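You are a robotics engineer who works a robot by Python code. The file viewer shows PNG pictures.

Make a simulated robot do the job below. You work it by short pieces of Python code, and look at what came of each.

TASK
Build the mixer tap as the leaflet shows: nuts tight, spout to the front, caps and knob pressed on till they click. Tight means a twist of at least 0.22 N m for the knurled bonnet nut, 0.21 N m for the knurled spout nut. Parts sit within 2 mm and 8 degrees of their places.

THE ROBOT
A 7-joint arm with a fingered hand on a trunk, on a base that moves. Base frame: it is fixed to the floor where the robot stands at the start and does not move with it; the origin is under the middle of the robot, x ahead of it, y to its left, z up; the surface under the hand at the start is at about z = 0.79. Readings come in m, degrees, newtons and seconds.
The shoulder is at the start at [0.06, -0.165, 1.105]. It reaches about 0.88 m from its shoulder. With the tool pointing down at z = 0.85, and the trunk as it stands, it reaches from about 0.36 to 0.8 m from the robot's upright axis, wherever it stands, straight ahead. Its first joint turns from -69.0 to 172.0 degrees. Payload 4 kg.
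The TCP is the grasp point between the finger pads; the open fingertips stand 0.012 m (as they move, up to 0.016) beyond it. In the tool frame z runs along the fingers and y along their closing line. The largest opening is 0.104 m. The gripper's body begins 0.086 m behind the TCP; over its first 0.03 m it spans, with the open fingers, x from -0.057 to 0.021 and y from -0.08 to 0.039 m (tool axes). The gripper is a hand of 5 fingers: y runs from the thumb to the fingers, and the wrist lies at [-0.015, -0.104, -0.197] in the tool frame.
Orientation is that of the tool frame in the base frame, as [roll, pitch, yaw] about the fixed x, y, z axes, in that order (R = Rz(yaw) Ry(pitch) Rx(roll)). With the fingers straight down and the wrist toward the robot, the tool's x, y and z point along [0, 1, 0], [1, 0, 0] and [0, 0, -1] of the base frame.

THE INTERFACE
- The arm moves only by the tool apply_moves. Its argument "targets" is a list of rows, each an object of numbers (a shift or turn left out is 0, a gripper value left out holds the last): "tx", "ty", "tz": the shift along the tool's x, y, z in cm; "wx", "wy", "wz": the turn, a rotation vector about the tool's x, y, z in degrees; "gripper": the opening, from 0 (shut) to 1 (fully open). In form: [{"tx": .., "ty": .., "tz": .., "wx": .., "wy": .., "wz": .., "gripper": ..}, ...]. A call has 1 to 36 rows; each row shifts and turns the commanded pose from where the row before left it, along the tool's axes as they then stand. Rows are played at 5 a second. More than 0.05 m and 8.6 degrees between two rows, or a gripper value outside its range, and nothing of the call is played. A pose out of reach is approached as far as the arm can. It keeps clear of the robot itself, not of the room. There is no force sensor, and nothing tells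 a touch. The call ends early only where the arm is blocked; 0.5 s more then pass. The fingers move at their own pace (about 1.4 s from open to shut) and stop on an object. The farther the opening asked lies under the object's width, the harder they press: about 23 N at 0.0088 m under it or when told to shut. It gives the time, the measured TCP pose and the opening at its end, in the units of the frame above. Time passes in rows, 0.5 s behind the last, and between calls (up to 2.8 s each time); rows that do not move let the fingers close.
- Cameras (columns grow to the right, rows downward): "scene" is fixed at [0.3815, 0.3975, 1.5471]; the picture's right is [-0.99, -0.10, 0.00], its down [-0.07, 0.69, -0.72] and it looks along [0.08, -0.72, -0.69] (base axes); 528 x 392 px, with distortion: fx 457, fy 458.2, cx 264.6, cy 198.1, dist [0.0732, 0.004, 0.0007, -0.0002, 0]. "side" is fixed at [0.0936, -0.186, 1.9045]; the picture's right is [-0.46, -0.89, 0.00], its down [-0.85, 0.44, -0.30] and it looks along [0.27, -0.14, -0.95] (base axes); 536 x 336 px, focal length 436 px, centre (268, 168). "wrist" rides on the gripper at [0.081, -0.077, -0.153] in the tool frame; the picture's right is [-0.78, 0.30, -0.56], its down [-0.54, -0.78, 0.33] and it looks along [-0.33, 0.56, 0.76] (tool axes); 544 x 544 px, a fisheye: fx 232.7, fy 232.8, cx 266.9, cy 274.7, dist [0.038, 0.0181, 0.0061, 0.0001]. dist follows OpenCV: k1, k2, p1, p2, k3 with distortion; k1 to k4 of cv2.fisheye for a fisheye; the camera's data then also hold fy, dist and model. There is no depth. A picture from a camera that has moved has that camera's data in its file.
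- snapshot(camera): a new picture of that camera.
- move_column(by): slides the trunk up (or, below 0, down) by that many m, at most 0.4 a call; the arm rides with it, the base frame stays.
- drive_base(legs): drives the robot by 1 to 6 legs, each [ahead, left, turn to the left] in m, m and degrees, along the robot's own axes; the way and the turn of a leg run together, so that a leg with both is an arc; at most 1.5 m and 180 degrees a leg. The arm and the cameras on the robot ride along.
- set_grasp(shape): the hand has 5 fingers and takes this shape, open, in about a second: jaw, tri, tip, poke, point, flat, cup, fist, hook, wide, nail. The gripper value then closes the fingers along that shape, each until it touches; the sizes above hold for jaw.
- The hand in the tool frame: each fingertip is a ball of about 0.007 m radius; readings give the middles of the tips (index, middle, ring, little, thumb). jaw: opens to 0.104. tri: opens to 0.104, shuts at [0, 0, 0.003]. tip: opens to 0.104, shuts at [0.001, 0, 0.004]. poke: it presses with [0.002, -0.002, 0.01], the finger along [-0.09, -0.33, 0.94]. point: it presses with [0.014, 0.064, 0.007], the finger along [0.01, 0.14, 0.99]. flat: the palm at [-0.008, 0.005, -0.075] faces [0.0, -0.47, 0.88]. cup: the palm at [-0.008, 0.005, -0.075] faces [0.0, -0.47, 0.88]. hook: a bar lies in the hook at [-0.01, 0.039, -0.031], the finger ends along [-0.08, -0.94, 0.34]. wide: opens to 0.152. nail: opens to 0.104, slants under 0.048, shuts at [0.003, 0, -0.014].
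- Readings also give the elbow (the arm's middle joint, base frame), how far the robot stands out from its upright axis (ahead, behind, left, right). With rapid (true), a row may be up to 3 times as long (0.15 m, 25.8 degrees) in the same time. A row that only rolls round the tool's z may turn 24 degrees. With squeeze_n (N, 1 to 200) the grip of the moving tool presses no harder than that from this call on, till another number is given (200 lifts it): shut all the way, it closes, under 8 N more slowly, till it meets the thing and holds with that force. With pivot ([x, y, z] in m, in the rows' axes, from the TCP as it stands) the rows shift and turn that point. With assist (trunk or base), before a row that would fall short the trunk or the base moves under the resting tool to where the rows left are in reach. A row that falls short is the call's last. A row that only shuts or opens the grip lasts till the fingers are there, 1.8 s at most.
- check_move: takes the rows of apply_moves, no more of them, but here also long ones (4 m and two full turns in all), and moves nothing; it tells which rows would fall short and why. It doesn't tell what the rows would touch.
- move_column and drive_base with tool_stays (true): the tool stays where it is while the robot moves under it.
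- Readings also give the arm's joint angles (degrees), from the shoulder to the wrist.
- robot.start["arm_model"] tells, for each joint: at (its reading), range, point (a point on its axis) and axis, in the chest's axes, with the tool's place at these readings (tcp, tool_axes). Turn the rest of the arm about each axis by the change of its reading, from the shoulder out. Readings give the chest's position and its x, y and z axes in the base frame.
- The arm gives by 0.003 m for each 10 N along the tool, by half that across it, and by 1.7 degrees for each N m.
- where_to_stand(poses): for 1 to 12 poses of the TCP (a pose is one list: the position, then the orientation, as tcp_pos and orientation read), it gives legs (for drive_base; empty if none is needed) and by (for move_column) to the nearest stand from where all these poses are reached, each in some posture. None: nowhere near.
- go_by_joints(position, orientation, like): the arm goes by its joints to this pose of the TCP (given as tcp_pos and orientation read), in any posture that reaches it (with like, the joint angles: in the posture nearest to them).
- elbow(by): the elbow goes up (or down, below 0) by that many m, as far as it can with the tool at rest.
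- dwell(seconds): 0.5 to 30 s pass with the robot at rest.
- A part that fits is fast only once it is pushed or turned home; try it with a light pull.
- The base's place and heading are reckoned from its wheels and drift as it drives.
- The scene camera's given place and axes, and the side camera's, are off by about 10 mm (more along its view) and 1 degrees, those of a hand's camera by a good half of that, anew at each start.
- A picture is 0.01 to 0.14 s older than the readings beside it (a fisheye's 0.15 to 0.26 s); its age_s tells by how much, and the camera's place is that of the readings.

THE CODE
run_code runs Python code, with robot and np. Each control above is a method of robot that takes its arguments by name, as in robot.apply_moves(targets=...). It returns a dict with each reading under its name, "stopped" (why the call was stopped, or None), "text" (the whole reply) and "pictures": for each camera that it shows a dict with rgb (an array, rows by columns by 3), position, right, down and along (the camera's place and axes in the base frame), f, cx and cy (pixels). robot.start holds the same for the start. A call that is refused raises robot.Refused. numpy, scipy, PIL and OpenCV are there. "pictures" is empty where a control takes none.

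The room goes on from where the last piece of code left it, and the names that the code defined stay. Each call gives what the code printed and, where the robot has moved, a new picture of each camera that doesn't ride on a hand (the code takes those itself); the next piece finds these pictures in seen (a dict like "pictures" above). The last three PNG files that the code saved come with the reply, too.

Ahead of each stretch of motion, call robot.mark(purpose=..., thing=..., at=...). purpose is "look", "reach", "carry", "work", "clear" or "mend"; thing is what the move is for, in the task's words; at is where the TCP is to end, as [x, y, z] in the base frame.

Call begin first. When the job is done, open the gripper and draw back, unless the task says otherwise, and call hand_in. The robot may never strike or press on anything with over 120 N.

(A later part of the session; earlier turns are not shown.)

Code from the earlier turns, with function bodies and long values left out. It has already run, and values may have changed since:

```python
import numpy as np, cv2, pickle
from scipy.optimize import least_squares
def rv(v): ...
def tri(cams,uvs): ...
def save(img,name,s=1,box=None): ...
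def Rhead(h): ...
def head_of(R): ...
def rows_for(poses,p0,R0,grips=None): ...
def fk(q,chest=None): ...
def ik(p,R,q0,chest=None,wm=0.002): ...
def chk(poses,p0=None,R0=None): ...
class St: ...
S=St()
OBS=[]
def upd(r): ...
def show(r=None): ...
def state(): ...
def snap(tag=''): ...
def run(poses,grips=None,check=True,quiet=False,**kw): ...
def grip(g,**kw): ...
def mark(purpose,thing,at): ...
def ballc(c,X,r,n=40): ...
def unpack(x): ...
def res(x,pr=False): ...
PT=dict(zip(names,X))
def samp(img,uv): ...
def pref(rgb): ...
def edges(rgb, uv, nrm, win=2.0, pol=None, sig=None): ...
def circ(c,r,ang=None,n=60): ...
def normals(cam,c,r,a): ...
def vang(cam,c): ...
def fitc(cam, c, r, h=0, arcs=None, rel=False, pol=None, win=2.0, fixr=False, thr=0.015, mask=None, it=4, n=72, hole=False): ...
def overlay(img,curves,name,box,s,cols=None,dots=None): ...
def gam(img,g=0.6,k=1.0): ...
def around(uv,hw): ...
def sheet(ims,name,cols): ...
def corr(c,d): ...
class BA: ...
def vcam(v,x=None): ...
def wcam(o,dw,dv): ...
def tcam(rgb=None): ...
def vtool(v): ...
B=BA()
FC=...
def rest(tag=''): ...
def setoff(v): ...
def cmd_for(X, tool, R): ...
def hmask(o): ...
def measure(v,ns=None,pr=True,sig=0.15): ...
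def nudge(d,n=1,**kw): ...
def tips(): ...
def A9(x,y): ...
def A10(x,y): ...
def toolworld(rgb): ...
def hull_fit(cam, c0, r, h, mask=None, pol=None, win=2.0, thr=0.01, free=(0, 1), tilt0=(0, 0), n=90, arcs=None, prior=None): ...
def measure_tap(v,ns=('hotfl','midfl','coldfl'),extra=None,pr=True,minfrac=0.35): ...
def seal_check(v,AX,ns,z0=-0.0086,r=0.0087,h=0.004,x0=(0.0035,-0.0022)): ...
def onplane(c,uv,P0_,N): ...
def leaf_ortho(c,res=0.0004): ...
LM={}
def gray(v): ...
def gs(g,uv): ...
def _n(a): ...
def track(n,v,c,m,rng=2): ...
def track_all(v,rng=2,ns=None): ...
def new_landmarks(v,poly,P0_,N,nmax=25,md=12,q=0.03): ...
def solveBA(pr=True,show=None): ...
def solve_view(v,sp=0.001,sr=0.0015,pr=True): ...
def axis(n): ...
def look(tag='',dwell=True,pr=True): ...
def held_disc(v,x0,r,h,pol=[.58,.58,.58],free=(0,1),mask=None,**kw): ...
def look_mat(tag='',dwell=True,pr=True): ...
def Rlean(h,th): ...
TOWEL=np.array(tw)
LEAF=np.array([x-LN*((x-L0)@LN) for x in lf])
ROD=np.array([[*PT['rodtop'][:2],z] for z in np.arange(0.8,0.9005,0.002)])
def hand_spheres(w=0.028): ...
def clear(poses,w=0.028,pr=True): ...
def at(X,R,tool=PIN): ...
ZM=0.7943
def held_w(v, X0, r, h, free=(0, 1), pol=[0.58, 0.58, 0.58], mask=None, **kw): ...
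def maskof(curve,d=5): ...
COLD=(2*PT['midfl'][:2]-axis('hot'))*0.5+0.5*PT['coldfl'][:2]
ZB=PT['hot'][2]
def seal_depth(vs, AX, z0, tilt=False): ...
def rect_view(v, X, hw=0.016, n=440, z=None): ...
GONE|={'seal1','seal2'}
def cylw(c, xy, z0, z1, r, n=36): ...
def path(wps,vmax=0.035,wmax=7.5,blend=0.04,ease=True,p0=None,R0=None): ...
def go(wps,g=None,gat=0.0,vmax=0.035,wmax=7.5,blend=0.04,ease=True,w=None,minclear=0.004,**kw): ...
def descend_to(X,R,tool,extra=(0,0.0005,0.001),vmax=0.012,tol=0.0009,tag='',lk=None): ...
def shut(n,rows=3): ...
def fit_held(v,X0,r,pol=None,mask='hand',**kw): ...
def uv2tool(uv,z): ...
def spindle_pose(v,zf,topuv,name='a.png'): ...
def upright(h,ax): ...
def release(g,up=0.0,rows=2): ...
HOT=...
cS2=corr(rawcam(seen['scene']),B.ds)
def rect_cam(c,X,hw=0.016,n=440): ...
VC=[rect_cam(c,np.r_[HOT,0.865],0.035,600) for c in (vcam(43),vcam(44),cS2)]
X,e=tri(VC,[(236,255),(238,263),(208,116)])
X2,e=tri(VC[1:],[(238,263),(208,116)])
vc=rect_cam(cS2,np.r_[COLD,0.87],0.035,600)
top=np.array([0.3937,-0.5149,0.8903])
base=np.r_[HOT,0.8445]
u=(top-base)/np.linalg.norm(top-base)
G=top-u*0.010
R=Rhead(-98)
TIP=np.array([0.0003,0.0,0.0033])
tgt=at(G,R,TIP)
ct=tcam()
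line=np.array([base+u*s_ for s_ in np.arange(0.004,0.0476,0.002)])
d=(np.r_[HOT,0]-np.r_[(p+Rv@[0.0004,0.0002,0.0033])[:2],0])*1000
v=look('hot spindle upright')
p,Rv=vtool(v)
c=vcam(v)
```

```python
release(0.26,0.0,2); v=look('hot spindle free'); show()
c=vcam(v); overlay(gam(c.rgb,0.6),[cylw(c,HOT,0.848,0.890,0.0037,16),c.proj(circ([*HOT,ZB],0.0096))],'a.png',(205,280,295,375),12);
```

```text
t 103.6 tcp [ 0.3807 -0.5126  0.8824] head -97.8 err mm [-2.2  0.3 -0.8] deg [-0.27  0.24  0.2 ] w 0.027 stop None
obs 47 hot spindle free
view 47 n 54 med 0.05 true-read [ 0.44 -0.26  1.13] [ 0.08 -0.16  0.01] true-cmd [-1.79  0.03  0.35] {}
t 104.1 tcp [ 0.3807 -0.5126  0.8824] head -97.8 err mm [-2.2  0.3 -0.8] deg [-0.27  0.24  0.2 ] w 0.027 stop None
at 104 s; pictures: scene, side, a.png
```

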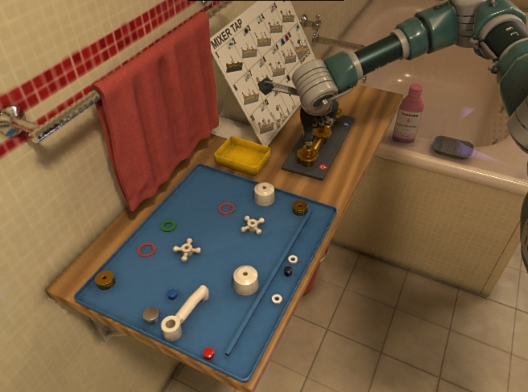

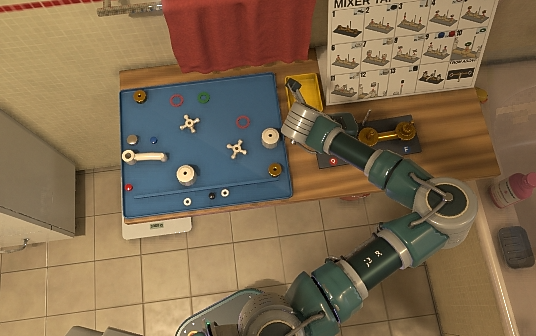

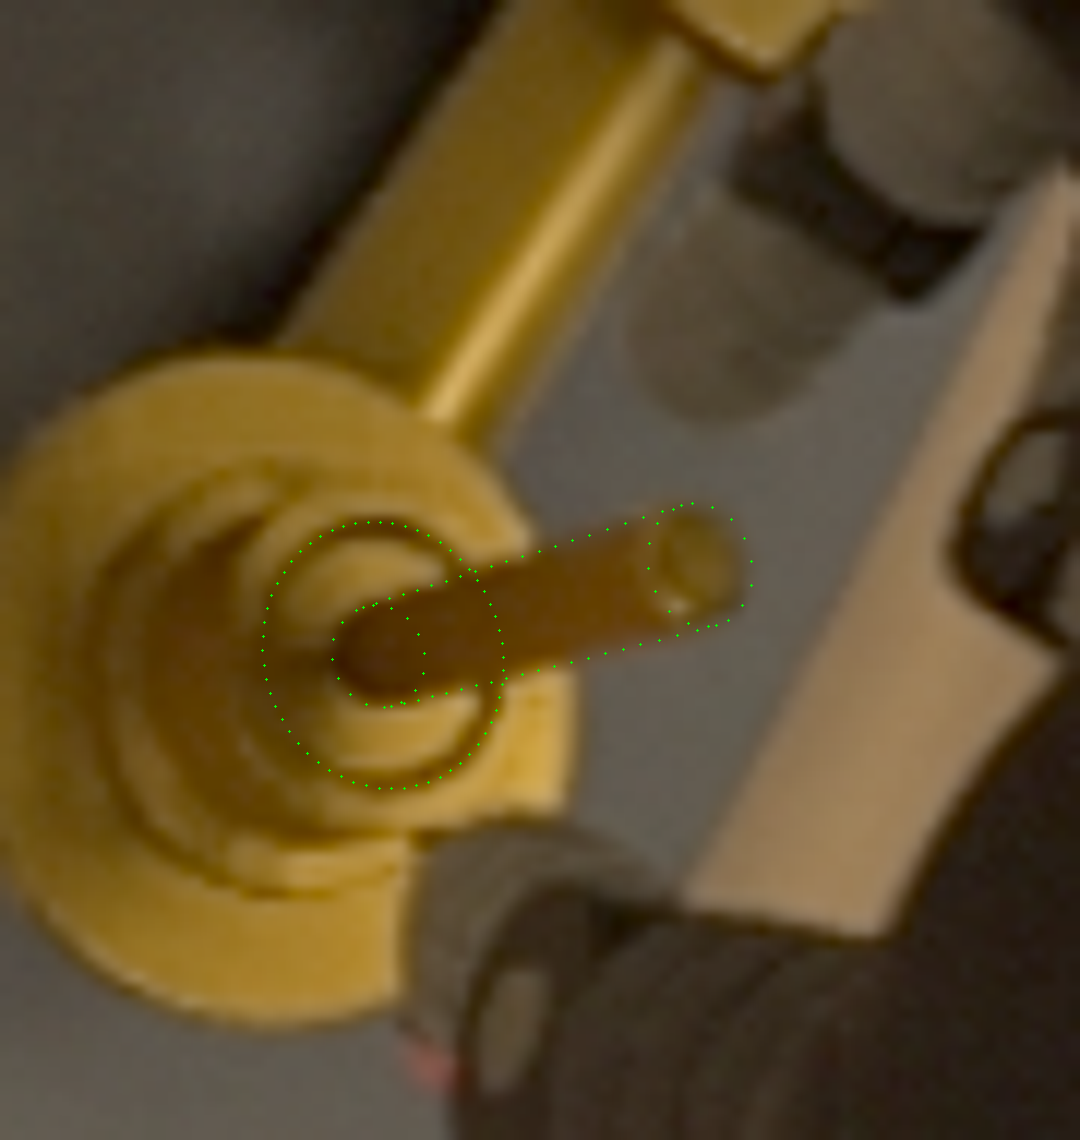

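```python
for v,n in [(17,'ring1'),(18,'ring1'),(28,'ring2'),(17,'green')]:
    c=vcam(v); m=hmask(OBS[v])
    pol=[1,0,0] if n!='green' else [0,0.4,-1]
    fo=fitc(c,PT[n],FC[n][0],0,pol=[-x for x in pol],mask=m); fi=fitc(c,PT[n],0.0138 if n!='green' else 0.0085,0,pol=pol,mask=m)
    print(v,n,PT[n],'outer %.2f inner %.2f'%(fo['r']*1000,fi['r']*1000))
ims=[]
for v,AX in [(23,HOT),(35,COLD),(18,HOT),(8,HOT),(17-1,HOT),(9,HOT)]:
    vc=rect_view(v,np.r_[AX,0.838],0.03,540)
    ims.append(overlay(gam(vc.rgb,0.7),[cylw(vc,AX,0.835,ZB,0.0125),cylw(vc,AX,0.8311,0.835,0.0162),vc.proj(circ([*AX,0.8311],0.026))],None,(0,0,540,540),1,cols=[(0,255,0),(0,255,255),(255,0,0)]))
sheet(ims,'a.png',3)
PINN=np.array([0.0063,-0.001,-0.007])
for n,hs in (('ring2',(-70,-90,-110)),('ring1',(-10,-30,-50,-70)),('green',(-20,-40,-60,-80))):
    for h in hs:
        Q=Rlean(h,4); p=np.r_[PT[n][:2],ZM]-Q@PINN
        print(n,h,clear([(p,Q),(p+[0,0,0.03],Q)],0.047,pr=False)['towel'],chk([(p+[0,0,0.08],Q),(p,Q)],S.p,S.R)[:60])
```

```text
17 ring1 [ 0.702  -0.2042  0.797 ] outer 17.70 inner 13.59
18 ring1 [ 0.702  -0.2042  0.797 ] outer 17.75 inner 13.71
28 ring2 [ 0.5576 -0.3391  0.797 ] outer 17.95 inner 13.44
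17 green [ 0.675  -0.2744  0.7956] outer 17.60 inner 7.62
ring2 -70 (np.float64(0.0907), 'PIP') every row is in reach
ring2 -90 (np.float64(0.0631), 'cam') every row is in reach
ring2 -110 (np.float64(0.0352), 'cam') every row is in reach
ring1 -10 (np.float64(-0.0077), 'k3') every row is in reach
ring1 -30 (np.float64(0.0025), 'k2') every row is in reach
ring1 -50 (np.float64(-0.0064), 'PIP') every row is in reach
ring1 -70 (np.float64(0.0057), 'PIP') every row is in reach
green -20 (np.float64(-0.0094), 'k2') every row is in reach
green -40 (np.float64(-0.0107), 'k1') every row is in reach
green -60 (np.float64(-0.006), 'PIP') every row is in reach
green -80 (np.float64(0.0072), 'k1') every row is in reach
at 104 s; pictures: scene, side, a.png
```

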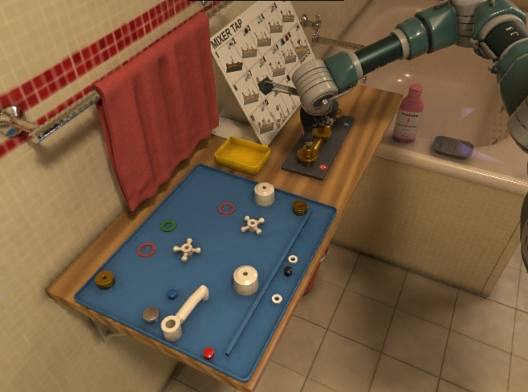

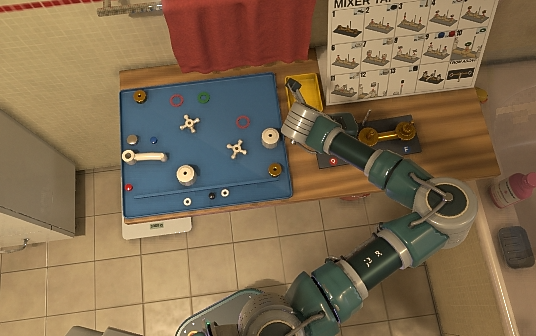

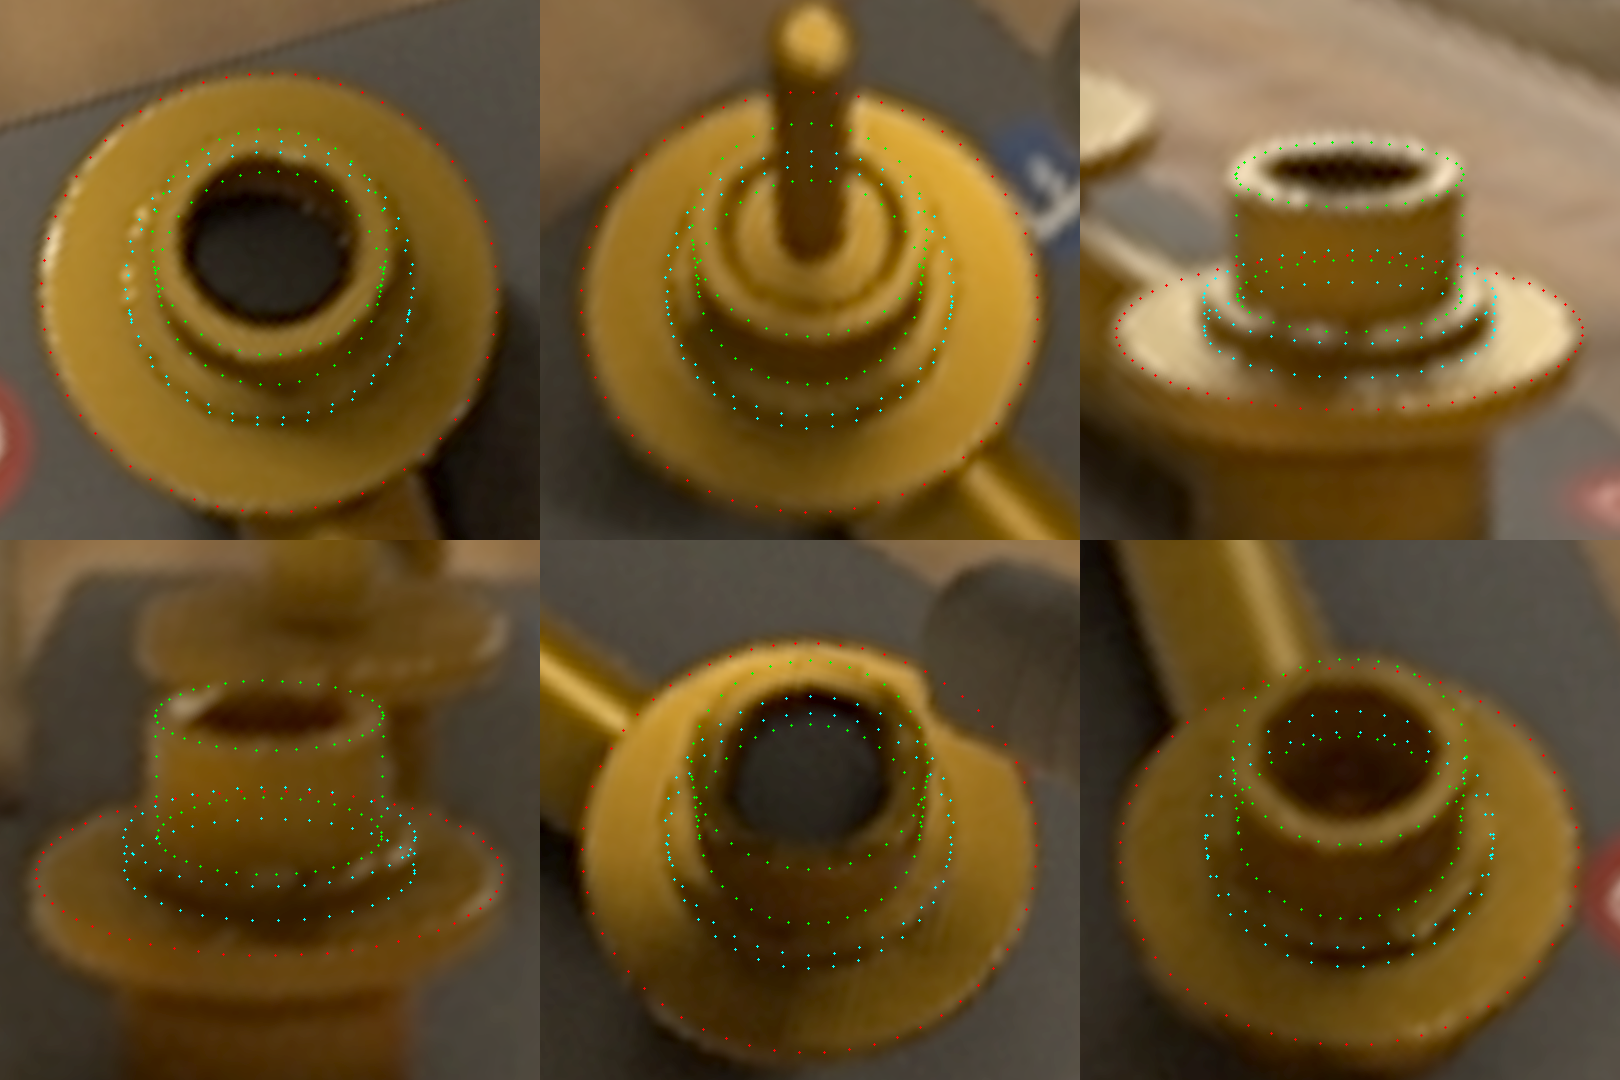

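```python
MID=PT['midfl'][:2].copy()
CYL={'shroud1':(*PT['shroud1'][:2],0.025,0.831),'shroud2':(*PT['shroud2'][:2],0.025,0.831),'cross1':(*PT['cross1'][:2],0.034,0.810),'cross2':(*PT['cross2'][:2],0.034,0.810),
 'nutA':(*PT['nutA'][:2],0.018,0.811),'nutB':(*PT['nutB'][:2],0.018,0.811),'knob':(*PT['knob'][:2],0.008,0.811),'snut':(*PT['snut'][:2],0.014,0.809),'spout':(*PT['spout'][:2],0.016,0.824),
 'spout2':(0.578,-0.055,0.011,0.825),'spout3':(0.567,-0.075,0.011,0.825),'spout4':(0.555,-0.10,0.011,0.822),'blue':(*PT['blue'][:2],0.009,0.804),'red':(*PT['red'][:2],0.009,0.804),
 'hotsp':(*HOT,0.004,0.891),'coldsp':(*COLD,0.004,0.891),'spig':(*MID,0.008,0.877),'hotfl':(*HOT,0.026,0.8312),'coldfl':(*COLD,0.026,0.8312),'midfl':(*MID,0.026,0.8312),'tray':(0.53,-0.51,0.06,0.817)}
SHAPE={'s':'tip'}
def hand_spheres(w=0.028,shape=None):
    shape=shape or S.last['shape']; d=(w-0.028)/2
    H={'k1':([0.010,0.033,-0.078],.013),'k2':([-0.02,0.033,-0.078],.013),'k3':([-0.046,0.03,-0.078],.012),'thb':([0.003,-0.045,-0.07],.018),
     'body':([-0.005,-0.06,-0.12],.032),'cam':([0.081,-0.075,-0.153],.028),'wrist':([-0.015,-0.104,-0.197],.058),'palm':([-0.01,0.002,-0.09],.015)}
    cur={'m':([-0.009,0.002,-0.033],.008),'mt':([-0.009,-0.005,-0.047],.0075),'m2':([-0.009,0.028,-0.036],.009)}
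    rl={'r':([-0.026,0.0,-0.038],.008),'r2':([-0.026,0.028,-0.04],.009),'l':([-0.043,0.0,-0.05],.008),'l2':([-0.046,0.022,-0.048],.009)}
    if shape=='nail':
        H.update({'tipI':([0.003,0.021+d,-0.014],.0072),'tipT':([0.002,-0.022-d,-0.015],.0082),'DIP':([0.003,0.032+d*.9,-0.023],.008),'PIP':([0.004,0.044+d*.5,-0.041],.009),'IP':([0.002,-0.043-d*.7,-0.027],.0105)}); H.update(cur); H.update(rl)
    else:
        xs={'tip':[0.0],'tri':[0.008,-0.009],'jaw':[0.006,-0.011,-0.028,-0.043]}[shape]
        for i,x in enumerate(xs):
            dz=-0.018 if i==3 else 0
            H.update({'tip%d'%i:([x,0.0205+d,0.003+dz],.0072),'DIP%d'%i:([x,0.026+d*.9,-0.012+dz],.008),'PIP%d'%i:([x,0.036+d*.55,-0.035+dz/2],.009)})
        H.update({'tipT':([0,-0.021-d,0.0025],.008),'IP':([0,-0.031-d*.8,-0.02],.0105)})
        if shape=='tip': H.update(cur)
        if shape!='jaw': H.update(rl)
    return H
def clear(poses,w=0.028,pr=True,shape=None,ignore=(),top=4):
    H=hand_spheres(w,shape); C=np.array([h[0] for h in H.values()]); r=np.array([h[1] for h in H.values()]); out={}; nm_=list(H)
    W=np.array([p+C@Q.T for p,Q in poses])
    for nm,O in (('towel',TOWEL),('leaflet',LEAF),('rod',ROD)):
        if nm in ignore: continue
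        d=np.array([np.linalg.norm(x[:,None]-O[None],axis=2).min(1)-r for x in W])-(0.003 if nm=='rod' else 0); i=np.unravel_index(d.argmin(),d.shape); out[nm]=(round(float(d.min()),4),nm_[i[1]])
    for nm,(x,y,cr,zt) in CYL.items():
        if nm in GONE or nm in ignore: continue
        d=np.hypot(np.maximum(np.hypot(W[...,0]-x,W[...,1]-y)-cr,0),np.maximum(W[...,2]-zt,0))-r; i=np.unravel_index(d.argmin(),d.shape); out[nm]=(round(float(d.min()),4),nm_[i[1]])
    out=dict(sorted(out.items(),key=lambda k:k[1][0])[:top])
    if pr: print(out)
    return out
def go(wps,g=None,gat=0.0,vmax=0.04,wmax=7.5,blend=0.04,ease=True,w=None,minclear=0.003,ignore=(),**kw):
    ps=path(wps,vmax,wmax,blend,ease); gs=None
    cl=clear(ps,w if w is not None else max(0.012,S.last['width']),pr=False,ignore=ignore)
    bad={k:x for k,x in cl.items() if x[0]<0.012}
    if bad: print('close:',bad)
    if min(x[0] for x in cl.values())<minclear: raise RuntimeError('too close')
    if g is not None:
        gs=[None]*len(ps); gs[min(len(ps)-1,int(gat*len(ps)))]=g
    return run(ps,gs,**kw)
R=Rlean(-112,4); ZM=0.7945; S.off=np.array([-0.002,0.0,0.0]); S.offR=np.eye(3)
tgt=at([*PT['ring2'][:2],ZM],R,PINN); clear([(tgt,R)],0.046,shape='nail')
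mark('clear','spindle',S.p+[0.005,0.005,0.04])
go([(S.p+[0,0,0.022],S.R,0.02),(S.p+[0.008,0.008,0.045],Rhead(-102))],ignore=('hotsp',))
mark('reach','red ring',tgt)
upd(robot.set_grasp(shape='nail'))
go([(tgt+[-0.02,-0.02,0.09],R),(tgt+[0,0,0.016],R,0.02)],g=0.45,w=0.07,ignore=('hotsp',))
v=look_mat('above ring2'); state()
p,Rv=vtool(v); print('ring in tool',Rv.T@(PT['ring2']-p)*1000)
save(gam(OBS[v]['pic']['rgb'],0.7),'a.png',2.2)
```

```text
{'shroud2': (0.0144, 'l2'), 'cross2': (0.0147, 'r'), 'towel': (0.0311, 'cam'), 'cross1': (0.0516, 'IP')}
t 105.3 tcp [ 0.389  -0.5042  0.9295] head -101.9 err mm [-1.9  0.7  1.3] deg [0.02 0.1  0.1 ] w 0.027 stop None
t 109.1 tcp [ 0.5505 -0.3353  0.8026] head -111.7 err mm [-3.4  2.6 -0.5] deg [0.22 0.02 0.31] w 0.047 stop None
obs 48 above ring2
view 48 n 3 med 0.07 true-read [ 0.9  -0.99 -0.66] [ 0.02 -0.03  0.05] true-cmd [-2.56  1.57 -0.94] {'ring2': [-0.1, -0.2], 'green': [0.0, 0.1], 'C': [0.0, 0.1]}
t 109.6 tcp [ 0.5504 -0.3353  0.8028] head -111.7 err mm [-3.5  2.6 -0.3] deg [0.13 0.06 0.31] w 0.047 stop None
  q [85.9, 41.6, -116.7, 78.4, -108.3, 91.6, -24.9] elbow [0.3235, -0.3777, 1.1577] tips [[0.0014, 0.0318, -0.0139], [-0.0092, -0.0026, -0.0465], [-0.0244, -0.0071, -0.0544], [-0.0362, -0.0085, -0.062], [0.0006, -0.0313, -0.0146]] trunk [-0.68, 0.23]
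ring in tool [6.5319 0.3016 5.6415]
at 110 s; pictures: scene, side, a.png
```

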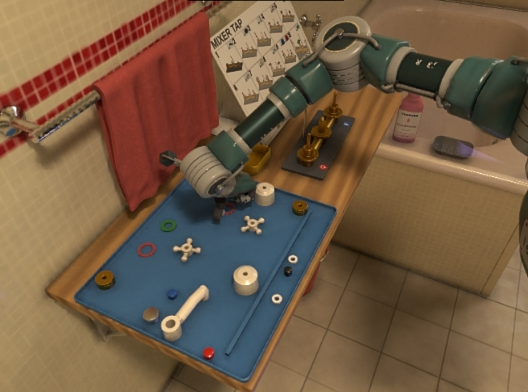

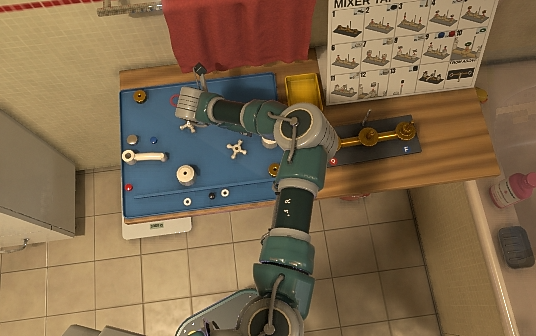

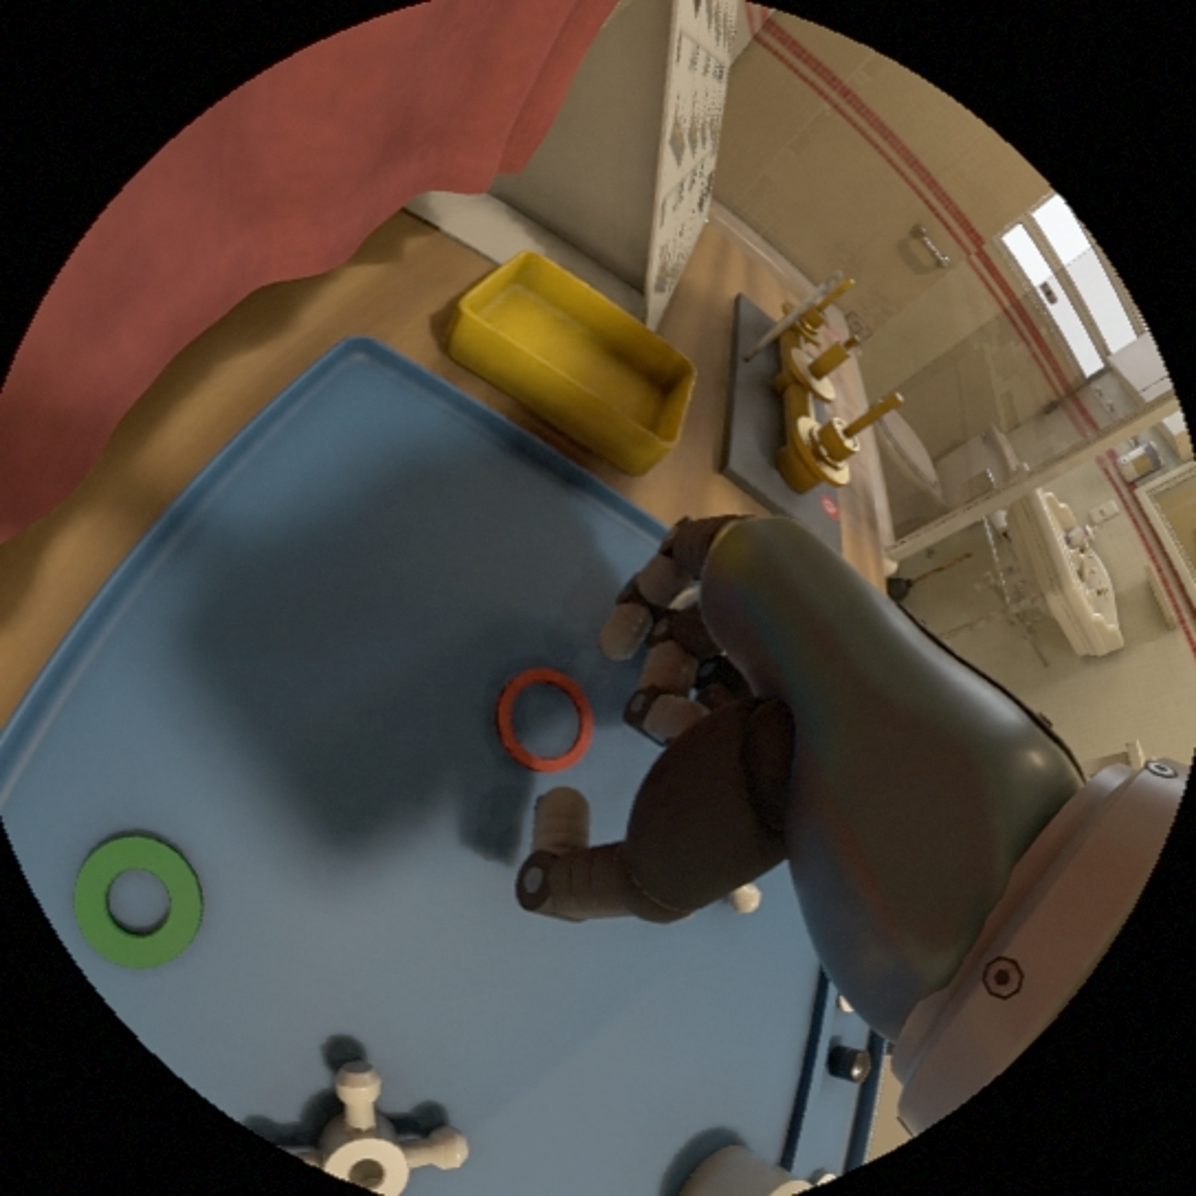

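```python
PINN=np.array([0.0052,-0.0005,-0.007])
def nail_pick(n,R,tool,push=0.002,sq=5,lift=(0,0,0.016)):
    X=np.r_[PT[n][:2],ZM]
    go([(at(X+[0,0,0.005],R,tool),R,0.010),(at(X-[0,0,push],R,tool),R,0.005)],blend=0.002,minclear=0.002)
    v=look_mat(n+' touch',pr=False); p,Rv=vtool(v); print('part in tool',Rv.T@(X-p)*1000,'true-cmd',S.off*1000)
    return v
v=nail_pick('ring2',R,PINN); vg=v
ct=tcam(); overlay(gam(OBS[v]['pic']['rgb'],0.55),[ballc(ct,t,r) for t,r in zip(OBS[v]['tips'][[0,4]],(0.0072,0.0082))],'a.png',(200,260,330,400),7);
```

```text
t 111.1 tcp [ 0.5533 -0.3377  0.7869] head -112.0 err mm [-2.3  1.7  0.8] deg [ 0.15 -0.17  0.01] w 0.0465 stop None
obs 49 ring2 touch
part in tool [ 5.1678 -1.2956 -7.0658] true-cmd [-2.7868  0.8555  0.9754]
at 112 s; pictures: scene, side, a.png
```

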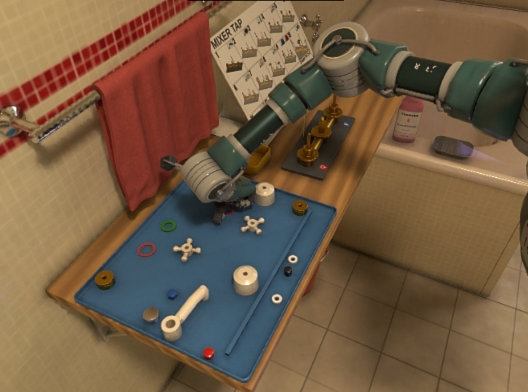

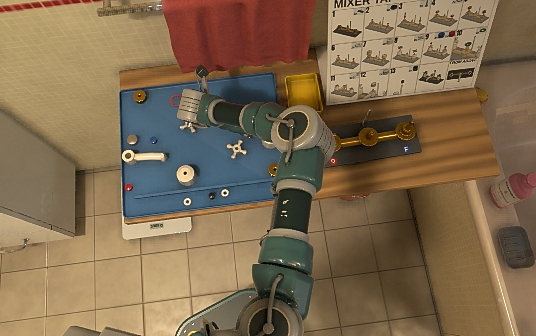

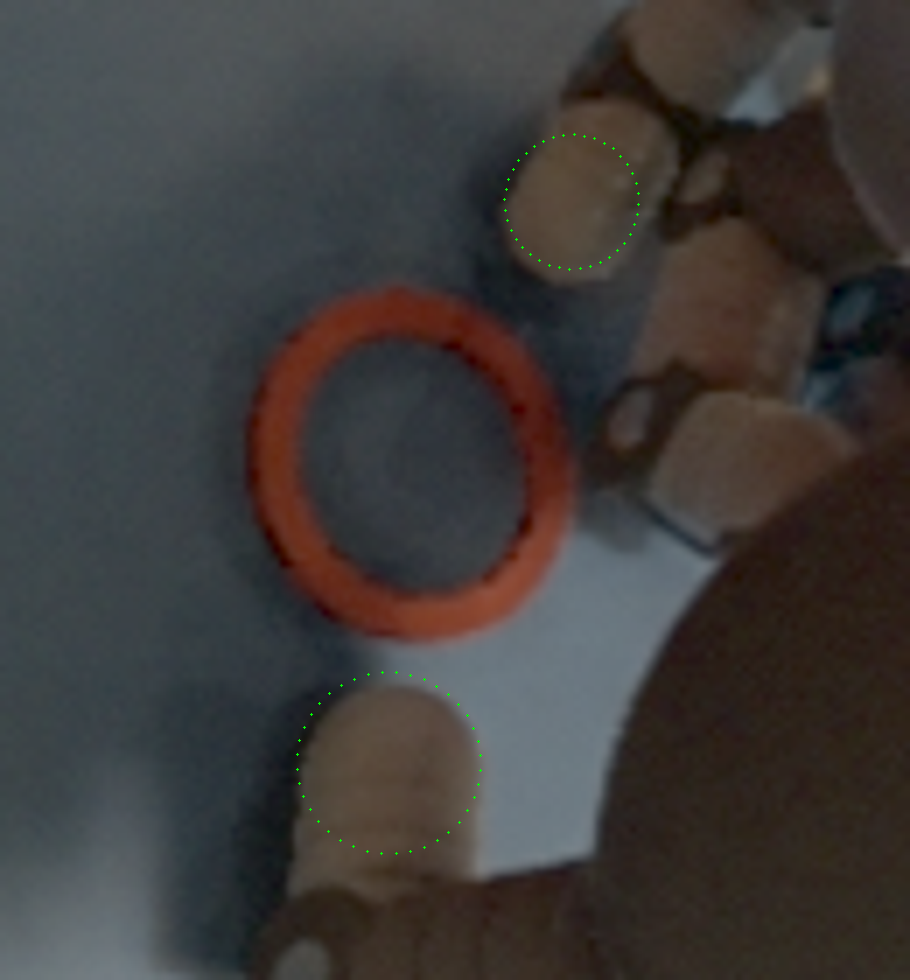

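```python
def nail_shut(sq=5,down=0.0008):
    p1=S.p-[0,0,down]; run([(p1,S.R),(p1,S.R),(p1,S.R)],[None,0.0,None],check=False,squeeze_n=sq); print(tips())
nail_shut()
GONE.add('ring2'); mark('carry','red ring',[*COLD,0.83])
nudge([0,0,20],3)
v=look_mat('ring2 lifted'); state()
def held_ring(v,X0,ro=0.0177,ri=0.0137,polo=(-1,0.3,0.3),free=(0,1,3,4),mask=None,name='a.png',box=(215,270,315,380),t0=(0,0),win=2.5):
    # top face of a flat ring: outer and inner edge together, world axes
    o=OBS[v]; c=vcam(v); p,Rv=vtool(v); c0=p+Rv@np.asarray(X0); m=hmask(o) if mask is None else mask
    x=np.array([0,0,0,*t0,0.]); a=np.linspace(0,2*np.pi,72,endpoint=False); free=list(free)
    def mod(x,r,da=0):
        Rr=rv([x[3]*1e-2,x[4]*1e-2,0]); return c.proj(c0+x[:3]*1e-3+r*np.stack([np.cos(a+da),np.sin(a+da),0*a],1)@Rr.T)
    for it in range(6):
        D=[]
        for r,sg in ((ro,1),(ri,-1)):
            if not r: continue
            uv=mod(x,r); tg=mod(x,r,1e-3)-uv; nr=np.stack([tg[:,1],-tg[:,0]],1); nr/=np.linalg.norm(nr,axis=1)[:,None]; nr*=np.sign(((mod(x,r*1.01)-uv)*nr).sum(1))[:,None]
            d,mm=edges(c.rgb,uv,nr,win if it<3 else 1.2,None if polo is None else sg*np.array(polo)); E=uv+d[:,None]*nr; ok=(mm>0.008)&~m[E[:,1].round().astype(int),E[:,0].round().astype(int)]
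            D.append((r,sg,E,nr,ok))
        def f(y):
            z=x.copy(); z[free]=y[:-1]; return np.r_[np.concatenate([((mod(z,r+sg*y[-1]*1e-3)-E)*nr).sum(1)[ok] for r,sg,E,nr,ok in D]),y[-1]*1.0]
        s=least_squares(f,np.r_[x[free],0],loss='cauchy',f_scale=0.3); x[free]=s.x[:-1]
    w=c0+x[:3]*1e-3; n=rv([x[3]*1e-2,x[4]*1e-2,0])[:,2]
    out=dict(w=w,t=Rv.T@(w-p),tilt=np.degrees(x[3:5]*1e-2),n=n,nt=Rv.T@n,curves=[mod(x,r) for r in (ro,ri) if r],x=x)
    print('held tool',np.round(out['t']*1000,2),'world',w,'tilt',np.round(out['tilt'],1),'med %.2f'%np.median(np.abs(s.fun)),'n',len(s.fun),'dr %.2f'%s.x[-1])
    if name: overlay(gam(c.rgb,0.55),out['curves'],name,box,9,dots=np.concatenate([E[ok] for r,sg,E,nr,ok in D]))
    return out
f=held_ring(v,[0.0052,-0.0008,-0.0095]); f=held_ring(v,f['t'],free=(0,1,2,3,4))
```

```text
t 112.9 tcp [ 0.554  -0.3384  0.7869] head -112.0 err mm [-1.6  1.   1.6] deg [ 0.11 -0.26  0.01] w 0.0297 stop None
[[  1.8  20.6 -13.5]
 [  2.3 -25.2 -14.4]]
t 114.0 tcp [ 0.5518 -0.3388  0.8054] head -112.1 err mm [-3.8  0.6  0.1] deg [ 0.05 -0.13 -0.09] w 0.0285 stop None
obs 50 ring2 lifted
view 50 n 2 med 0.00 true-read [ 0.48 -0.06  0.42] [-0.    0.    0.02] true-cmd [-3.34  0.43  0.52] {'green': [-0.0, 0.0], 'C': [0.0, -0.0]}
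t 114.5 tcp [ 0.5518 -0.3389  0.8054] head -112.1 err mm [-3.8  0.5  0.1] deg [ 0.05 -0.13 -0.09] w 0.0285 stop None
  q [86.1, 41.9, -116.4, 78.3, -108.4, 92.0, -25.0] elbow [0.3239, -0.378, 1.1567] tips [[0.0027, 0.0204, -0.0125], [-0.0091, -0.0032, -0.0538], [-0.0249, -0.0058, -0.0622], [-0.0366, -0.0074, -0.0667], [0.0023, -0.0244, -0.0153]] trunk [-0.68, 0.23]
held tool [ 6.44 -2.22 -9.41] world [ 0.5584 -0.3391  0.8157] tilt [ 5.3 -6.3] med 0.28 n 95 dr 0.27
held tool [  7.15  -2.94 -11.03] world [ 0.5593 -0.3386  0.8173] tilt [ 5.8 -7.7] med 0.23 n 95 dr 0.22
at 114 s; pictures: scene, side, a.png
```

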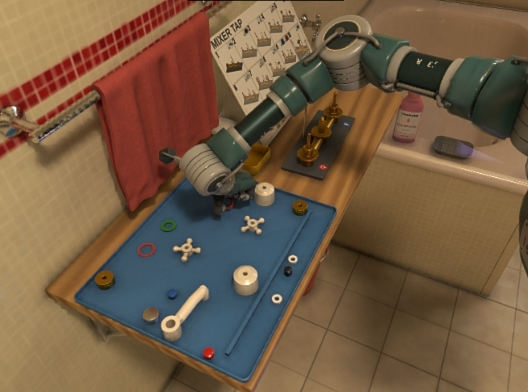

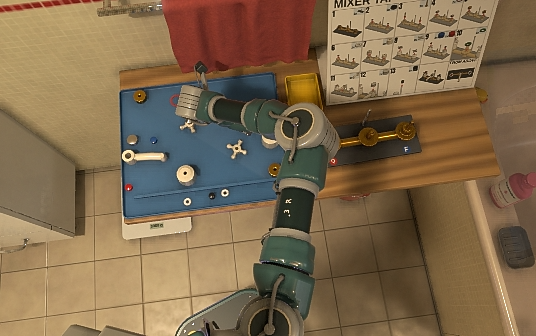

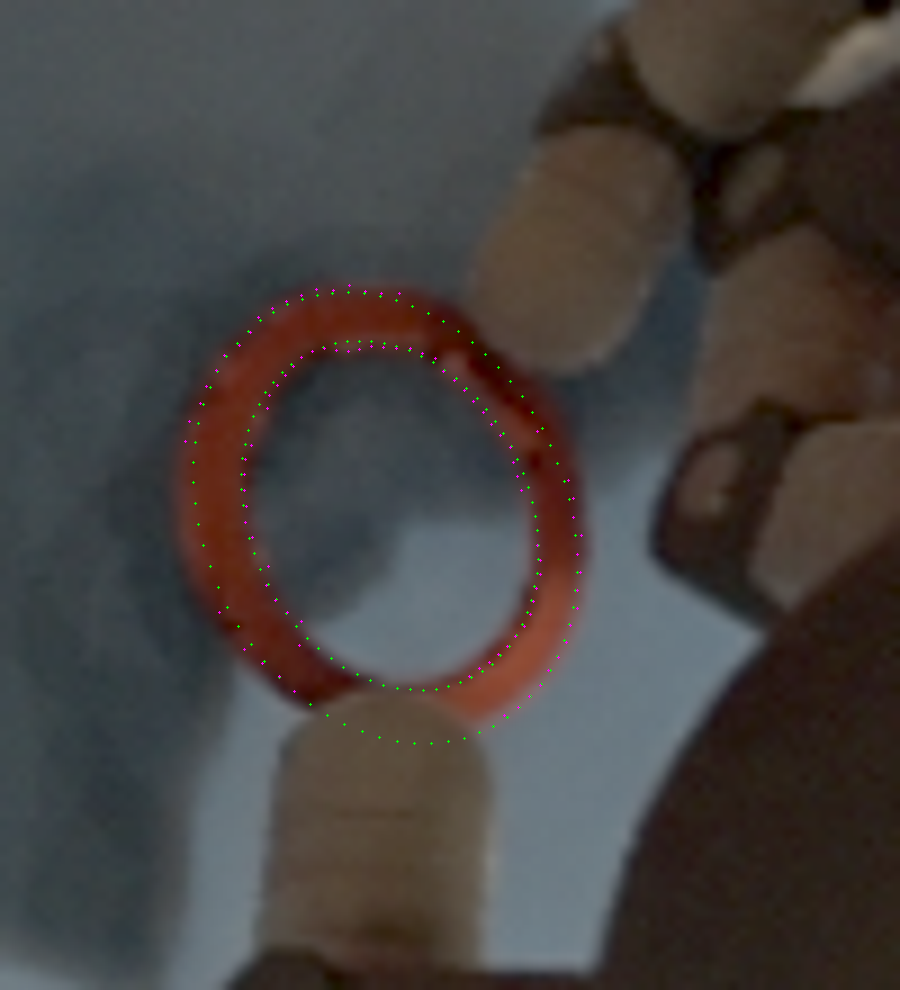

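```python
def held_ring(v,X0,ro=0.0177,ri=0.0137,h=0.0025,polo=(-1,0.8,0.2),free=(0,1,3,4),mask=None,name='a.png',box=(215,270,315,380),t0=(0,0),win=2.5,pr=True,thr=0.008,world=False):
    # outline of a ring of thickness h about its middle, world axes
    o=OBS[v]; c=vcam(v); p,Rv=vtool(v); c0=np.asarray(X0) if world else p+Rv@np.asarray(X0); m=hmask(o) if mask is None else mask
    x=np.array([0,0,0,*t0,0.]); a=np.linspace(0,2*np.pi,72,endpoint=False); free=list(free); near=np.cos(a-vang(c,c0))>0
    def mod(x,r,sg,da=0):
        Rr=rv([x[3]*1e-2,x[4]*1e-2,0]); return c.proj(c0+x[:3]*1e-3+np.stack([r*np.cos(a+da),r*np.sin(a+da),np.where(near,-h/2,h/2)*sg],1)@Rr.T)
    for it in range(6):
        D=[]
        for r,sg in ((ro,1),(ri,-1)):
            if not r: continue
            uv=mod(x,r,sg); tg=mod(x,r,sg,1e-3)-uv; nr=np.stack([tg[:,1],-tg[:,0]],1); nr/=np.linalg.norm(nr,axis=1)[:,None]; nr*=np.sign(((mod(x,r*1.01,sg)-uv)*nr).sum(1))[:,None]
            d,mm=edges(c.rgb,uv,nr,win if it<3 else 1.2,None if polo is None else sg*np.array(polo)); E=uv+d[:,None]*nr; ok=(mm>thr)&~m[E[:,1].round().astype(int),E[:,0].round().astype(int)]
            D.append((r,sg,E,nr,ok))
        def f(y):
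            z=x.copy(); z[free]=y[:-1]; return np.r_[np.concatenate([((mod(z,r+sg*y[-1]*1e-3,sg)-E)*nr).sum(1)[ok] for r,sg,E,nr,ok in D]),y[-1]*1.0]
        s=least_squares(f,np.r_[x[free],0],loss='cauchy',f_scale=0.3); x[free]=s.x[:-1]
    w=c0+x[:3]*1e-3; n=rv([x[3]*1e-2,x[4]*1e-2,0])[:,2]
    out=dict(w=w,t=Rv.T@(w-p),tilt=np.degrees(x[3:5]*1e-2),n=n,nt=Rv.T@n,curves=[mod(x,r,sg) for r,sg in ((ro,1),(ri,-1)) if r],x=x)
    if pr: print('held tool',np.round(out['t']*1000,2),'world',w,'tilt',np.round(out['tilt'],1),'med %.2f'%np.median(np.abs(s.fun)),'n',len(s.fun),'dr %.2f'%s.x[-1])
    if name: overlay(gam(c.rgb,0.55),out['curves'],name,box,9,dots=np.concatenate([E[ok] for r,sg,E,nr,ok in D]))
    return out
for k in (48,49):
    for h in (0.002,0.003): held_ring(k,np.r_[PT['ring2'][:2],ZM+h/2],h=h,world=True,free=(0,1,2,3,4),name=None)
for h in (0.002,0.003): f=held_ring(50,[0.0062,-0.002,-0.008],h=h,free=(0,1,2,3,4))
f=held_ring(50,[0.0062,-0.002,-0.008],h=0.003)
```

```text
held tool [6.48 0.2  6.51] world [ 0.5577 -0.339   0.7961] tilt [0. 0.] med 0.14 n 145 dr -0.02
held tool [6.39 0.27 6.74] world [ 0.5576 -0.3391  0.7959] tilt [0.1 0.3] med 0.20 n 145 dr -0.18
held tool [ 5.   -0.67 -7.49] world [ 0.5572 -0.3396  0.7949] tilt [-0.5 -0. ] med 0.16 n 141 dr 0.02
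held tool [ 5.   -0.68 -7.41] world [ 0.5572 -0.3396  0.7948] tilt [-0.3 -0.2] med 0.22 n 140 dr -0.14
held tool [ 5.59 -1.32 -7.43] world [ 0.5574 -0.3396  0.8136] tilt [ 1.5 -3.9] med 0.20 n 116 dr 0.15
held tool [ 5.47 -1.21 -7.2 ] world [ 0.5573 -0.3397  0.8134] tilt [ 1.1 -3.6] med 0.19 n 115 dr -0.04
held tool [ 5.86 -1.58 -8.03] world [ 0.5577 -0.3395  0.8143] tilt [ 1.1 -4.3] med 0.21 n 115 dr -0.07
at 114 s; pictures: a.png
```

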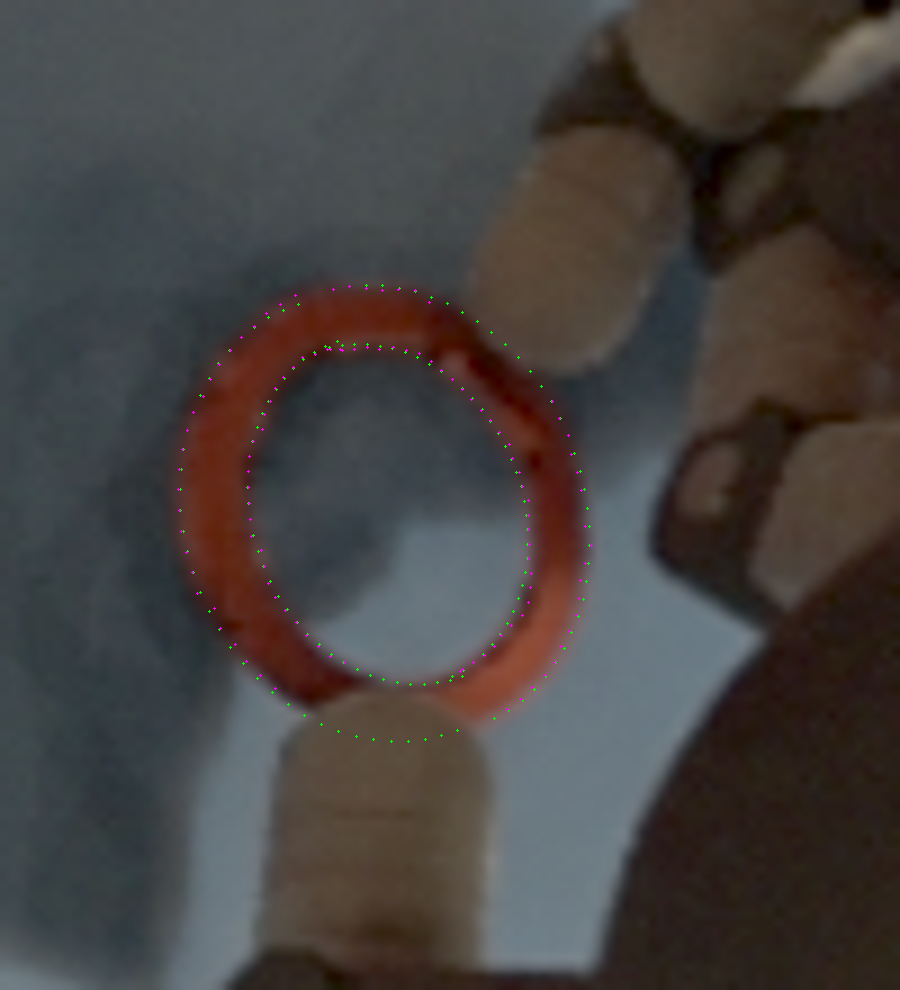

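```python
held=np.array([0.0057,-0.0014,-0.0075]); R=Rlean(-105,4); S.off=np.array([-0.002,-0.0004,0.0005]); S.offR=np.eye(3)
tgt=at([*COLD,ZB+0.008],R,held); mark('carry','red ring',tgt-[0,0,0.021])
go([(S.p+[-0.02,-0.01,0.07],S.R,0.03),(at([0.385,-0.52,0.93],R,held),R),(at([*COLD+[0.002,0.012],0.922],R,held),R),(at([*COLD,0.897],R,held),R,0.015),(tgt,R,0.012)],ignore=('coldsp',),blend=0.02)
v=look('ring over cold boss'); state()
def stem_mask(v,AX,z0=0.848,z1=0.892,r=0.0045):
    c=vcam(v); m=np.zeros((544,544),np.uint8); cv2.fillConvexPoly(m,cv2.convexHull(cylw(c,AX,z0,z1,r).round().astype(np.int32)),1); return m>0
f=held_ring(v,held,h=0.002,mask=hmask(OBS[v])|stem_mask(v,COLD),polo=(-0.6,1,-0.2)); print('off',(f['w']-np.r_[COLD,ZB])*1000)
```

```text
t 118.8 tcp [ 0.316  -0.7044  0.8469] head -105.1 err mm [-2.7 -0.3 -1.8] deg [-0.12 -0.07 -0.11] w 0.0274 stop None
obs 51 ring over cold boss
view 51 n 17 med 0.10 true-read [-0.33 -0.33  0.64] [ 0.06 -0.    0.04] true-cmd [-2.91 -0.55 -0.88] {}
t 119.3 tcp [ 0.3161 -0.7043  0.8472] head -105.1 err mm [-2.6 -0.2 -1.5] deg [-0.12 -0.07 -0.11] w 0.0274 stop None
  q [105.3, 98.6, -127.0, 84.7, -130.4, 70.5, -71.9] elbow [0.0291, -0.5048, 1.1667] tips [[0.0027, 0.0204, -0.0125], [-0.0091, -0.0032, -0.0538], [-0.025, -0.0059, -0.0606], [-0.0366, -0.0074, -0.0667], [0.002, -0.0239, -0.0144]] trunk [-0.68, 0.23]
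held tool [ 6.39 -1.51 -7.45] world [ 0.3218 -0.7047  0.8557] tilt [-1.8 -6.7] med 0.16 n 92 dr 0.10
off [-0.2258 -0.2148  6.6307]
at 119 s; pictures: scene, side, a.png
```

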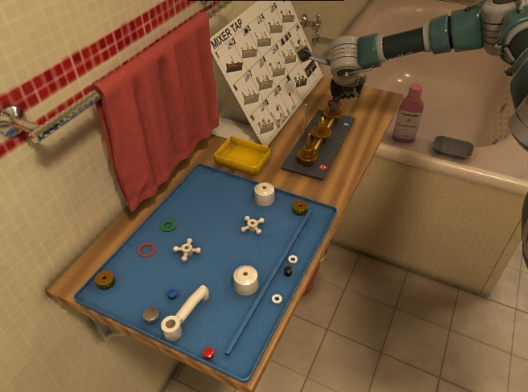

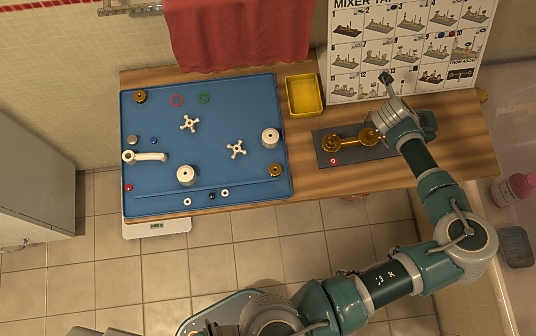

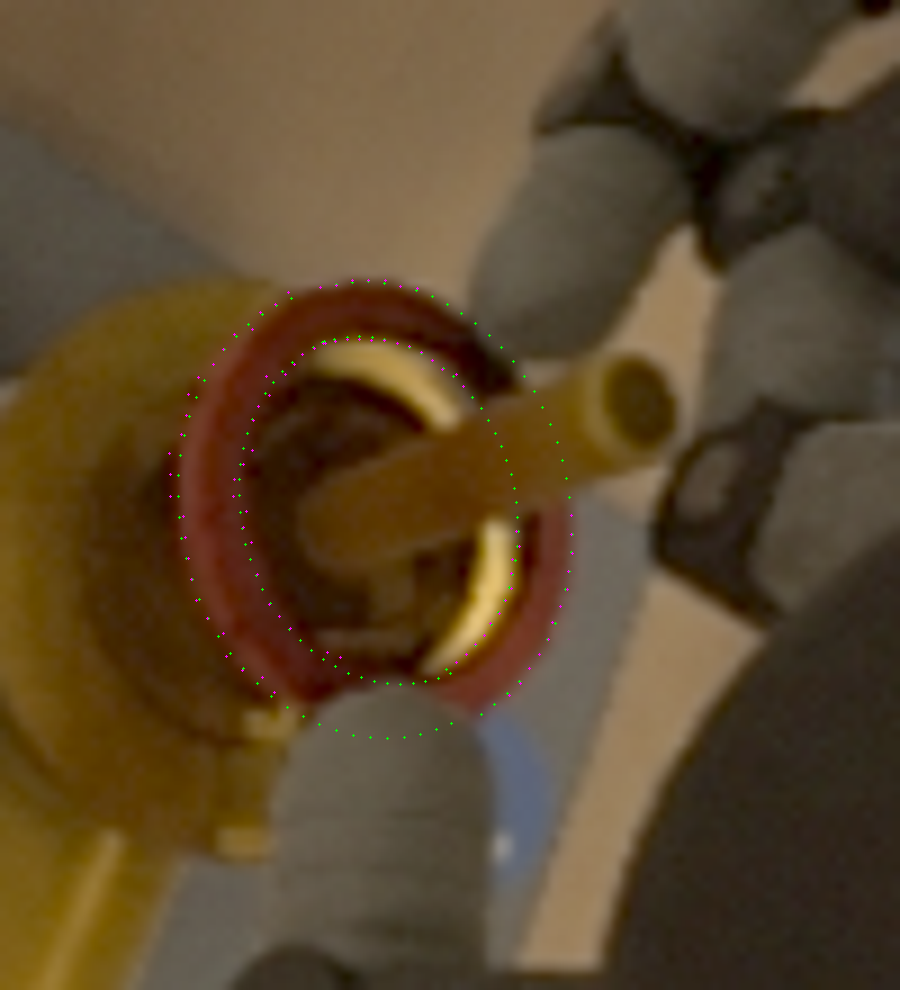

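```python
c=vcam(51)
polyL=c.proj(np.array([PT['Lbl']+(PT['Ltl']-PT['Lbl'])*a+(PT['Lbr']-PT['Lbl'])*b for a,b in [(0.0,0.15),(0.2,.15),(0.4,0.3),(0.55,0.6),(0.6,0.95),(0.0,0.95),(0.0,0.6),(0.0,0.35)]]))
XL=np.array([PT[n] for n in LM if LM[n]['N'][2]<0.9 and sum(n in B.M[k] for k in B.M)>6]); L0=XL.mean(0); vt=np.linalg.svd(XL-L0)[2]; LN=vt[2]*np.sign(-vt[2][0]); print(LN,np.std((XL-L0)@LN))
l4=new_landmarks(51,polyL,L0,LN,22,14)
for k in (23,24,25,27,31,32,34,35,10,16,44): track_all(k,2,l4)
fs=measure_tap(51,('midfl',)); solveBA(show=[31,35,51]); setoff(51)
for n in ('hot','hotfl','midfl','cold','coldfl'): print(n,PT[n])
HOT=axis('hot'); MID=PT['midfl'][:2].copy(); COLD=((2*MID-HOT)+PT['coldfl'][:2])/2; ZB=PT['hot'][2]; print(HOT,MID,COLD,ZB)
f=held_ring(51,held,h=0.002,mask=hmask(OBS[51])|stem_mask(51,COLD),polo=(-0.6,1,-0.2),name=None); print('off',(f['w']-np.r_[COLD,ZB])*1000)
c=vcam(51); overlay(gam(c.rgb,0.55),[cylw(c,COLD,0.848,0.890,0.0037,16),c.proj(circ([*COLD,ZB],0.0125)),c.proj(circ([*COLD,0.8311],0.026))],'a.png',(205,280,305,380),10,cols=[(0,255,0),(0,255,255),(255,0,0)]);
```

```text
[-0.8142  0.2942  0.5005] 0.0003065967469759363
midfl [ 0.39 -0.06] 0.83
dw [ 5.9812 -4.7815 18.5757] [ 0.2885 -0.022  -0.1565] cam in tool [ 0.0732 -0.0612 -0.1438] tips rms 0.43
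31 med 0.04 n 52 true-read [ 0.4 -1.2  0.9] [0.02 0.01 0.03] true-cmd [-2.  -0.2  0.6] [-0.11 -0.07 -0.07]
35 med 0.04 n 53 true-read [-0.7 -0.  -0.9] [ 0.1  -0.04  0.05] true-cmd [-2.2  0.1  0.4] [-0.22 -0.06 -0.05]
51 med 0.04 n 40 true-read [-0.3 -0.2  0.4] [ 0.03 -0.03  0.03] true-cmd [-2.9 -0.4 -1.1] [-0.09 -0.1  -0.08]
hot [ 0.3826 -0.5136  0.849 ]
hotfl [ 0.3827 -0.5136  0.831 ]
midfl [ 0.3522 -0.609   0.831 ]
cold [ 0.3216 -0.704   0.849 ]
coldfl [ 0.322  -0.704   0.8317]
[ 0.3827 -0.5136] [ 0.3522 -0.609 ] [ 0.3219 -0.7042] 0.8489984045736466
held tool [ 6.39 -1.51 -7.45] world [ 0.3218 -0.7045  0.8555] tilt [-1.9 -6.6] med 0.17 n 91 dr 0.10
off [-0.0889 -0.363   6.5181]
at 119 s; pictures: a.png
```

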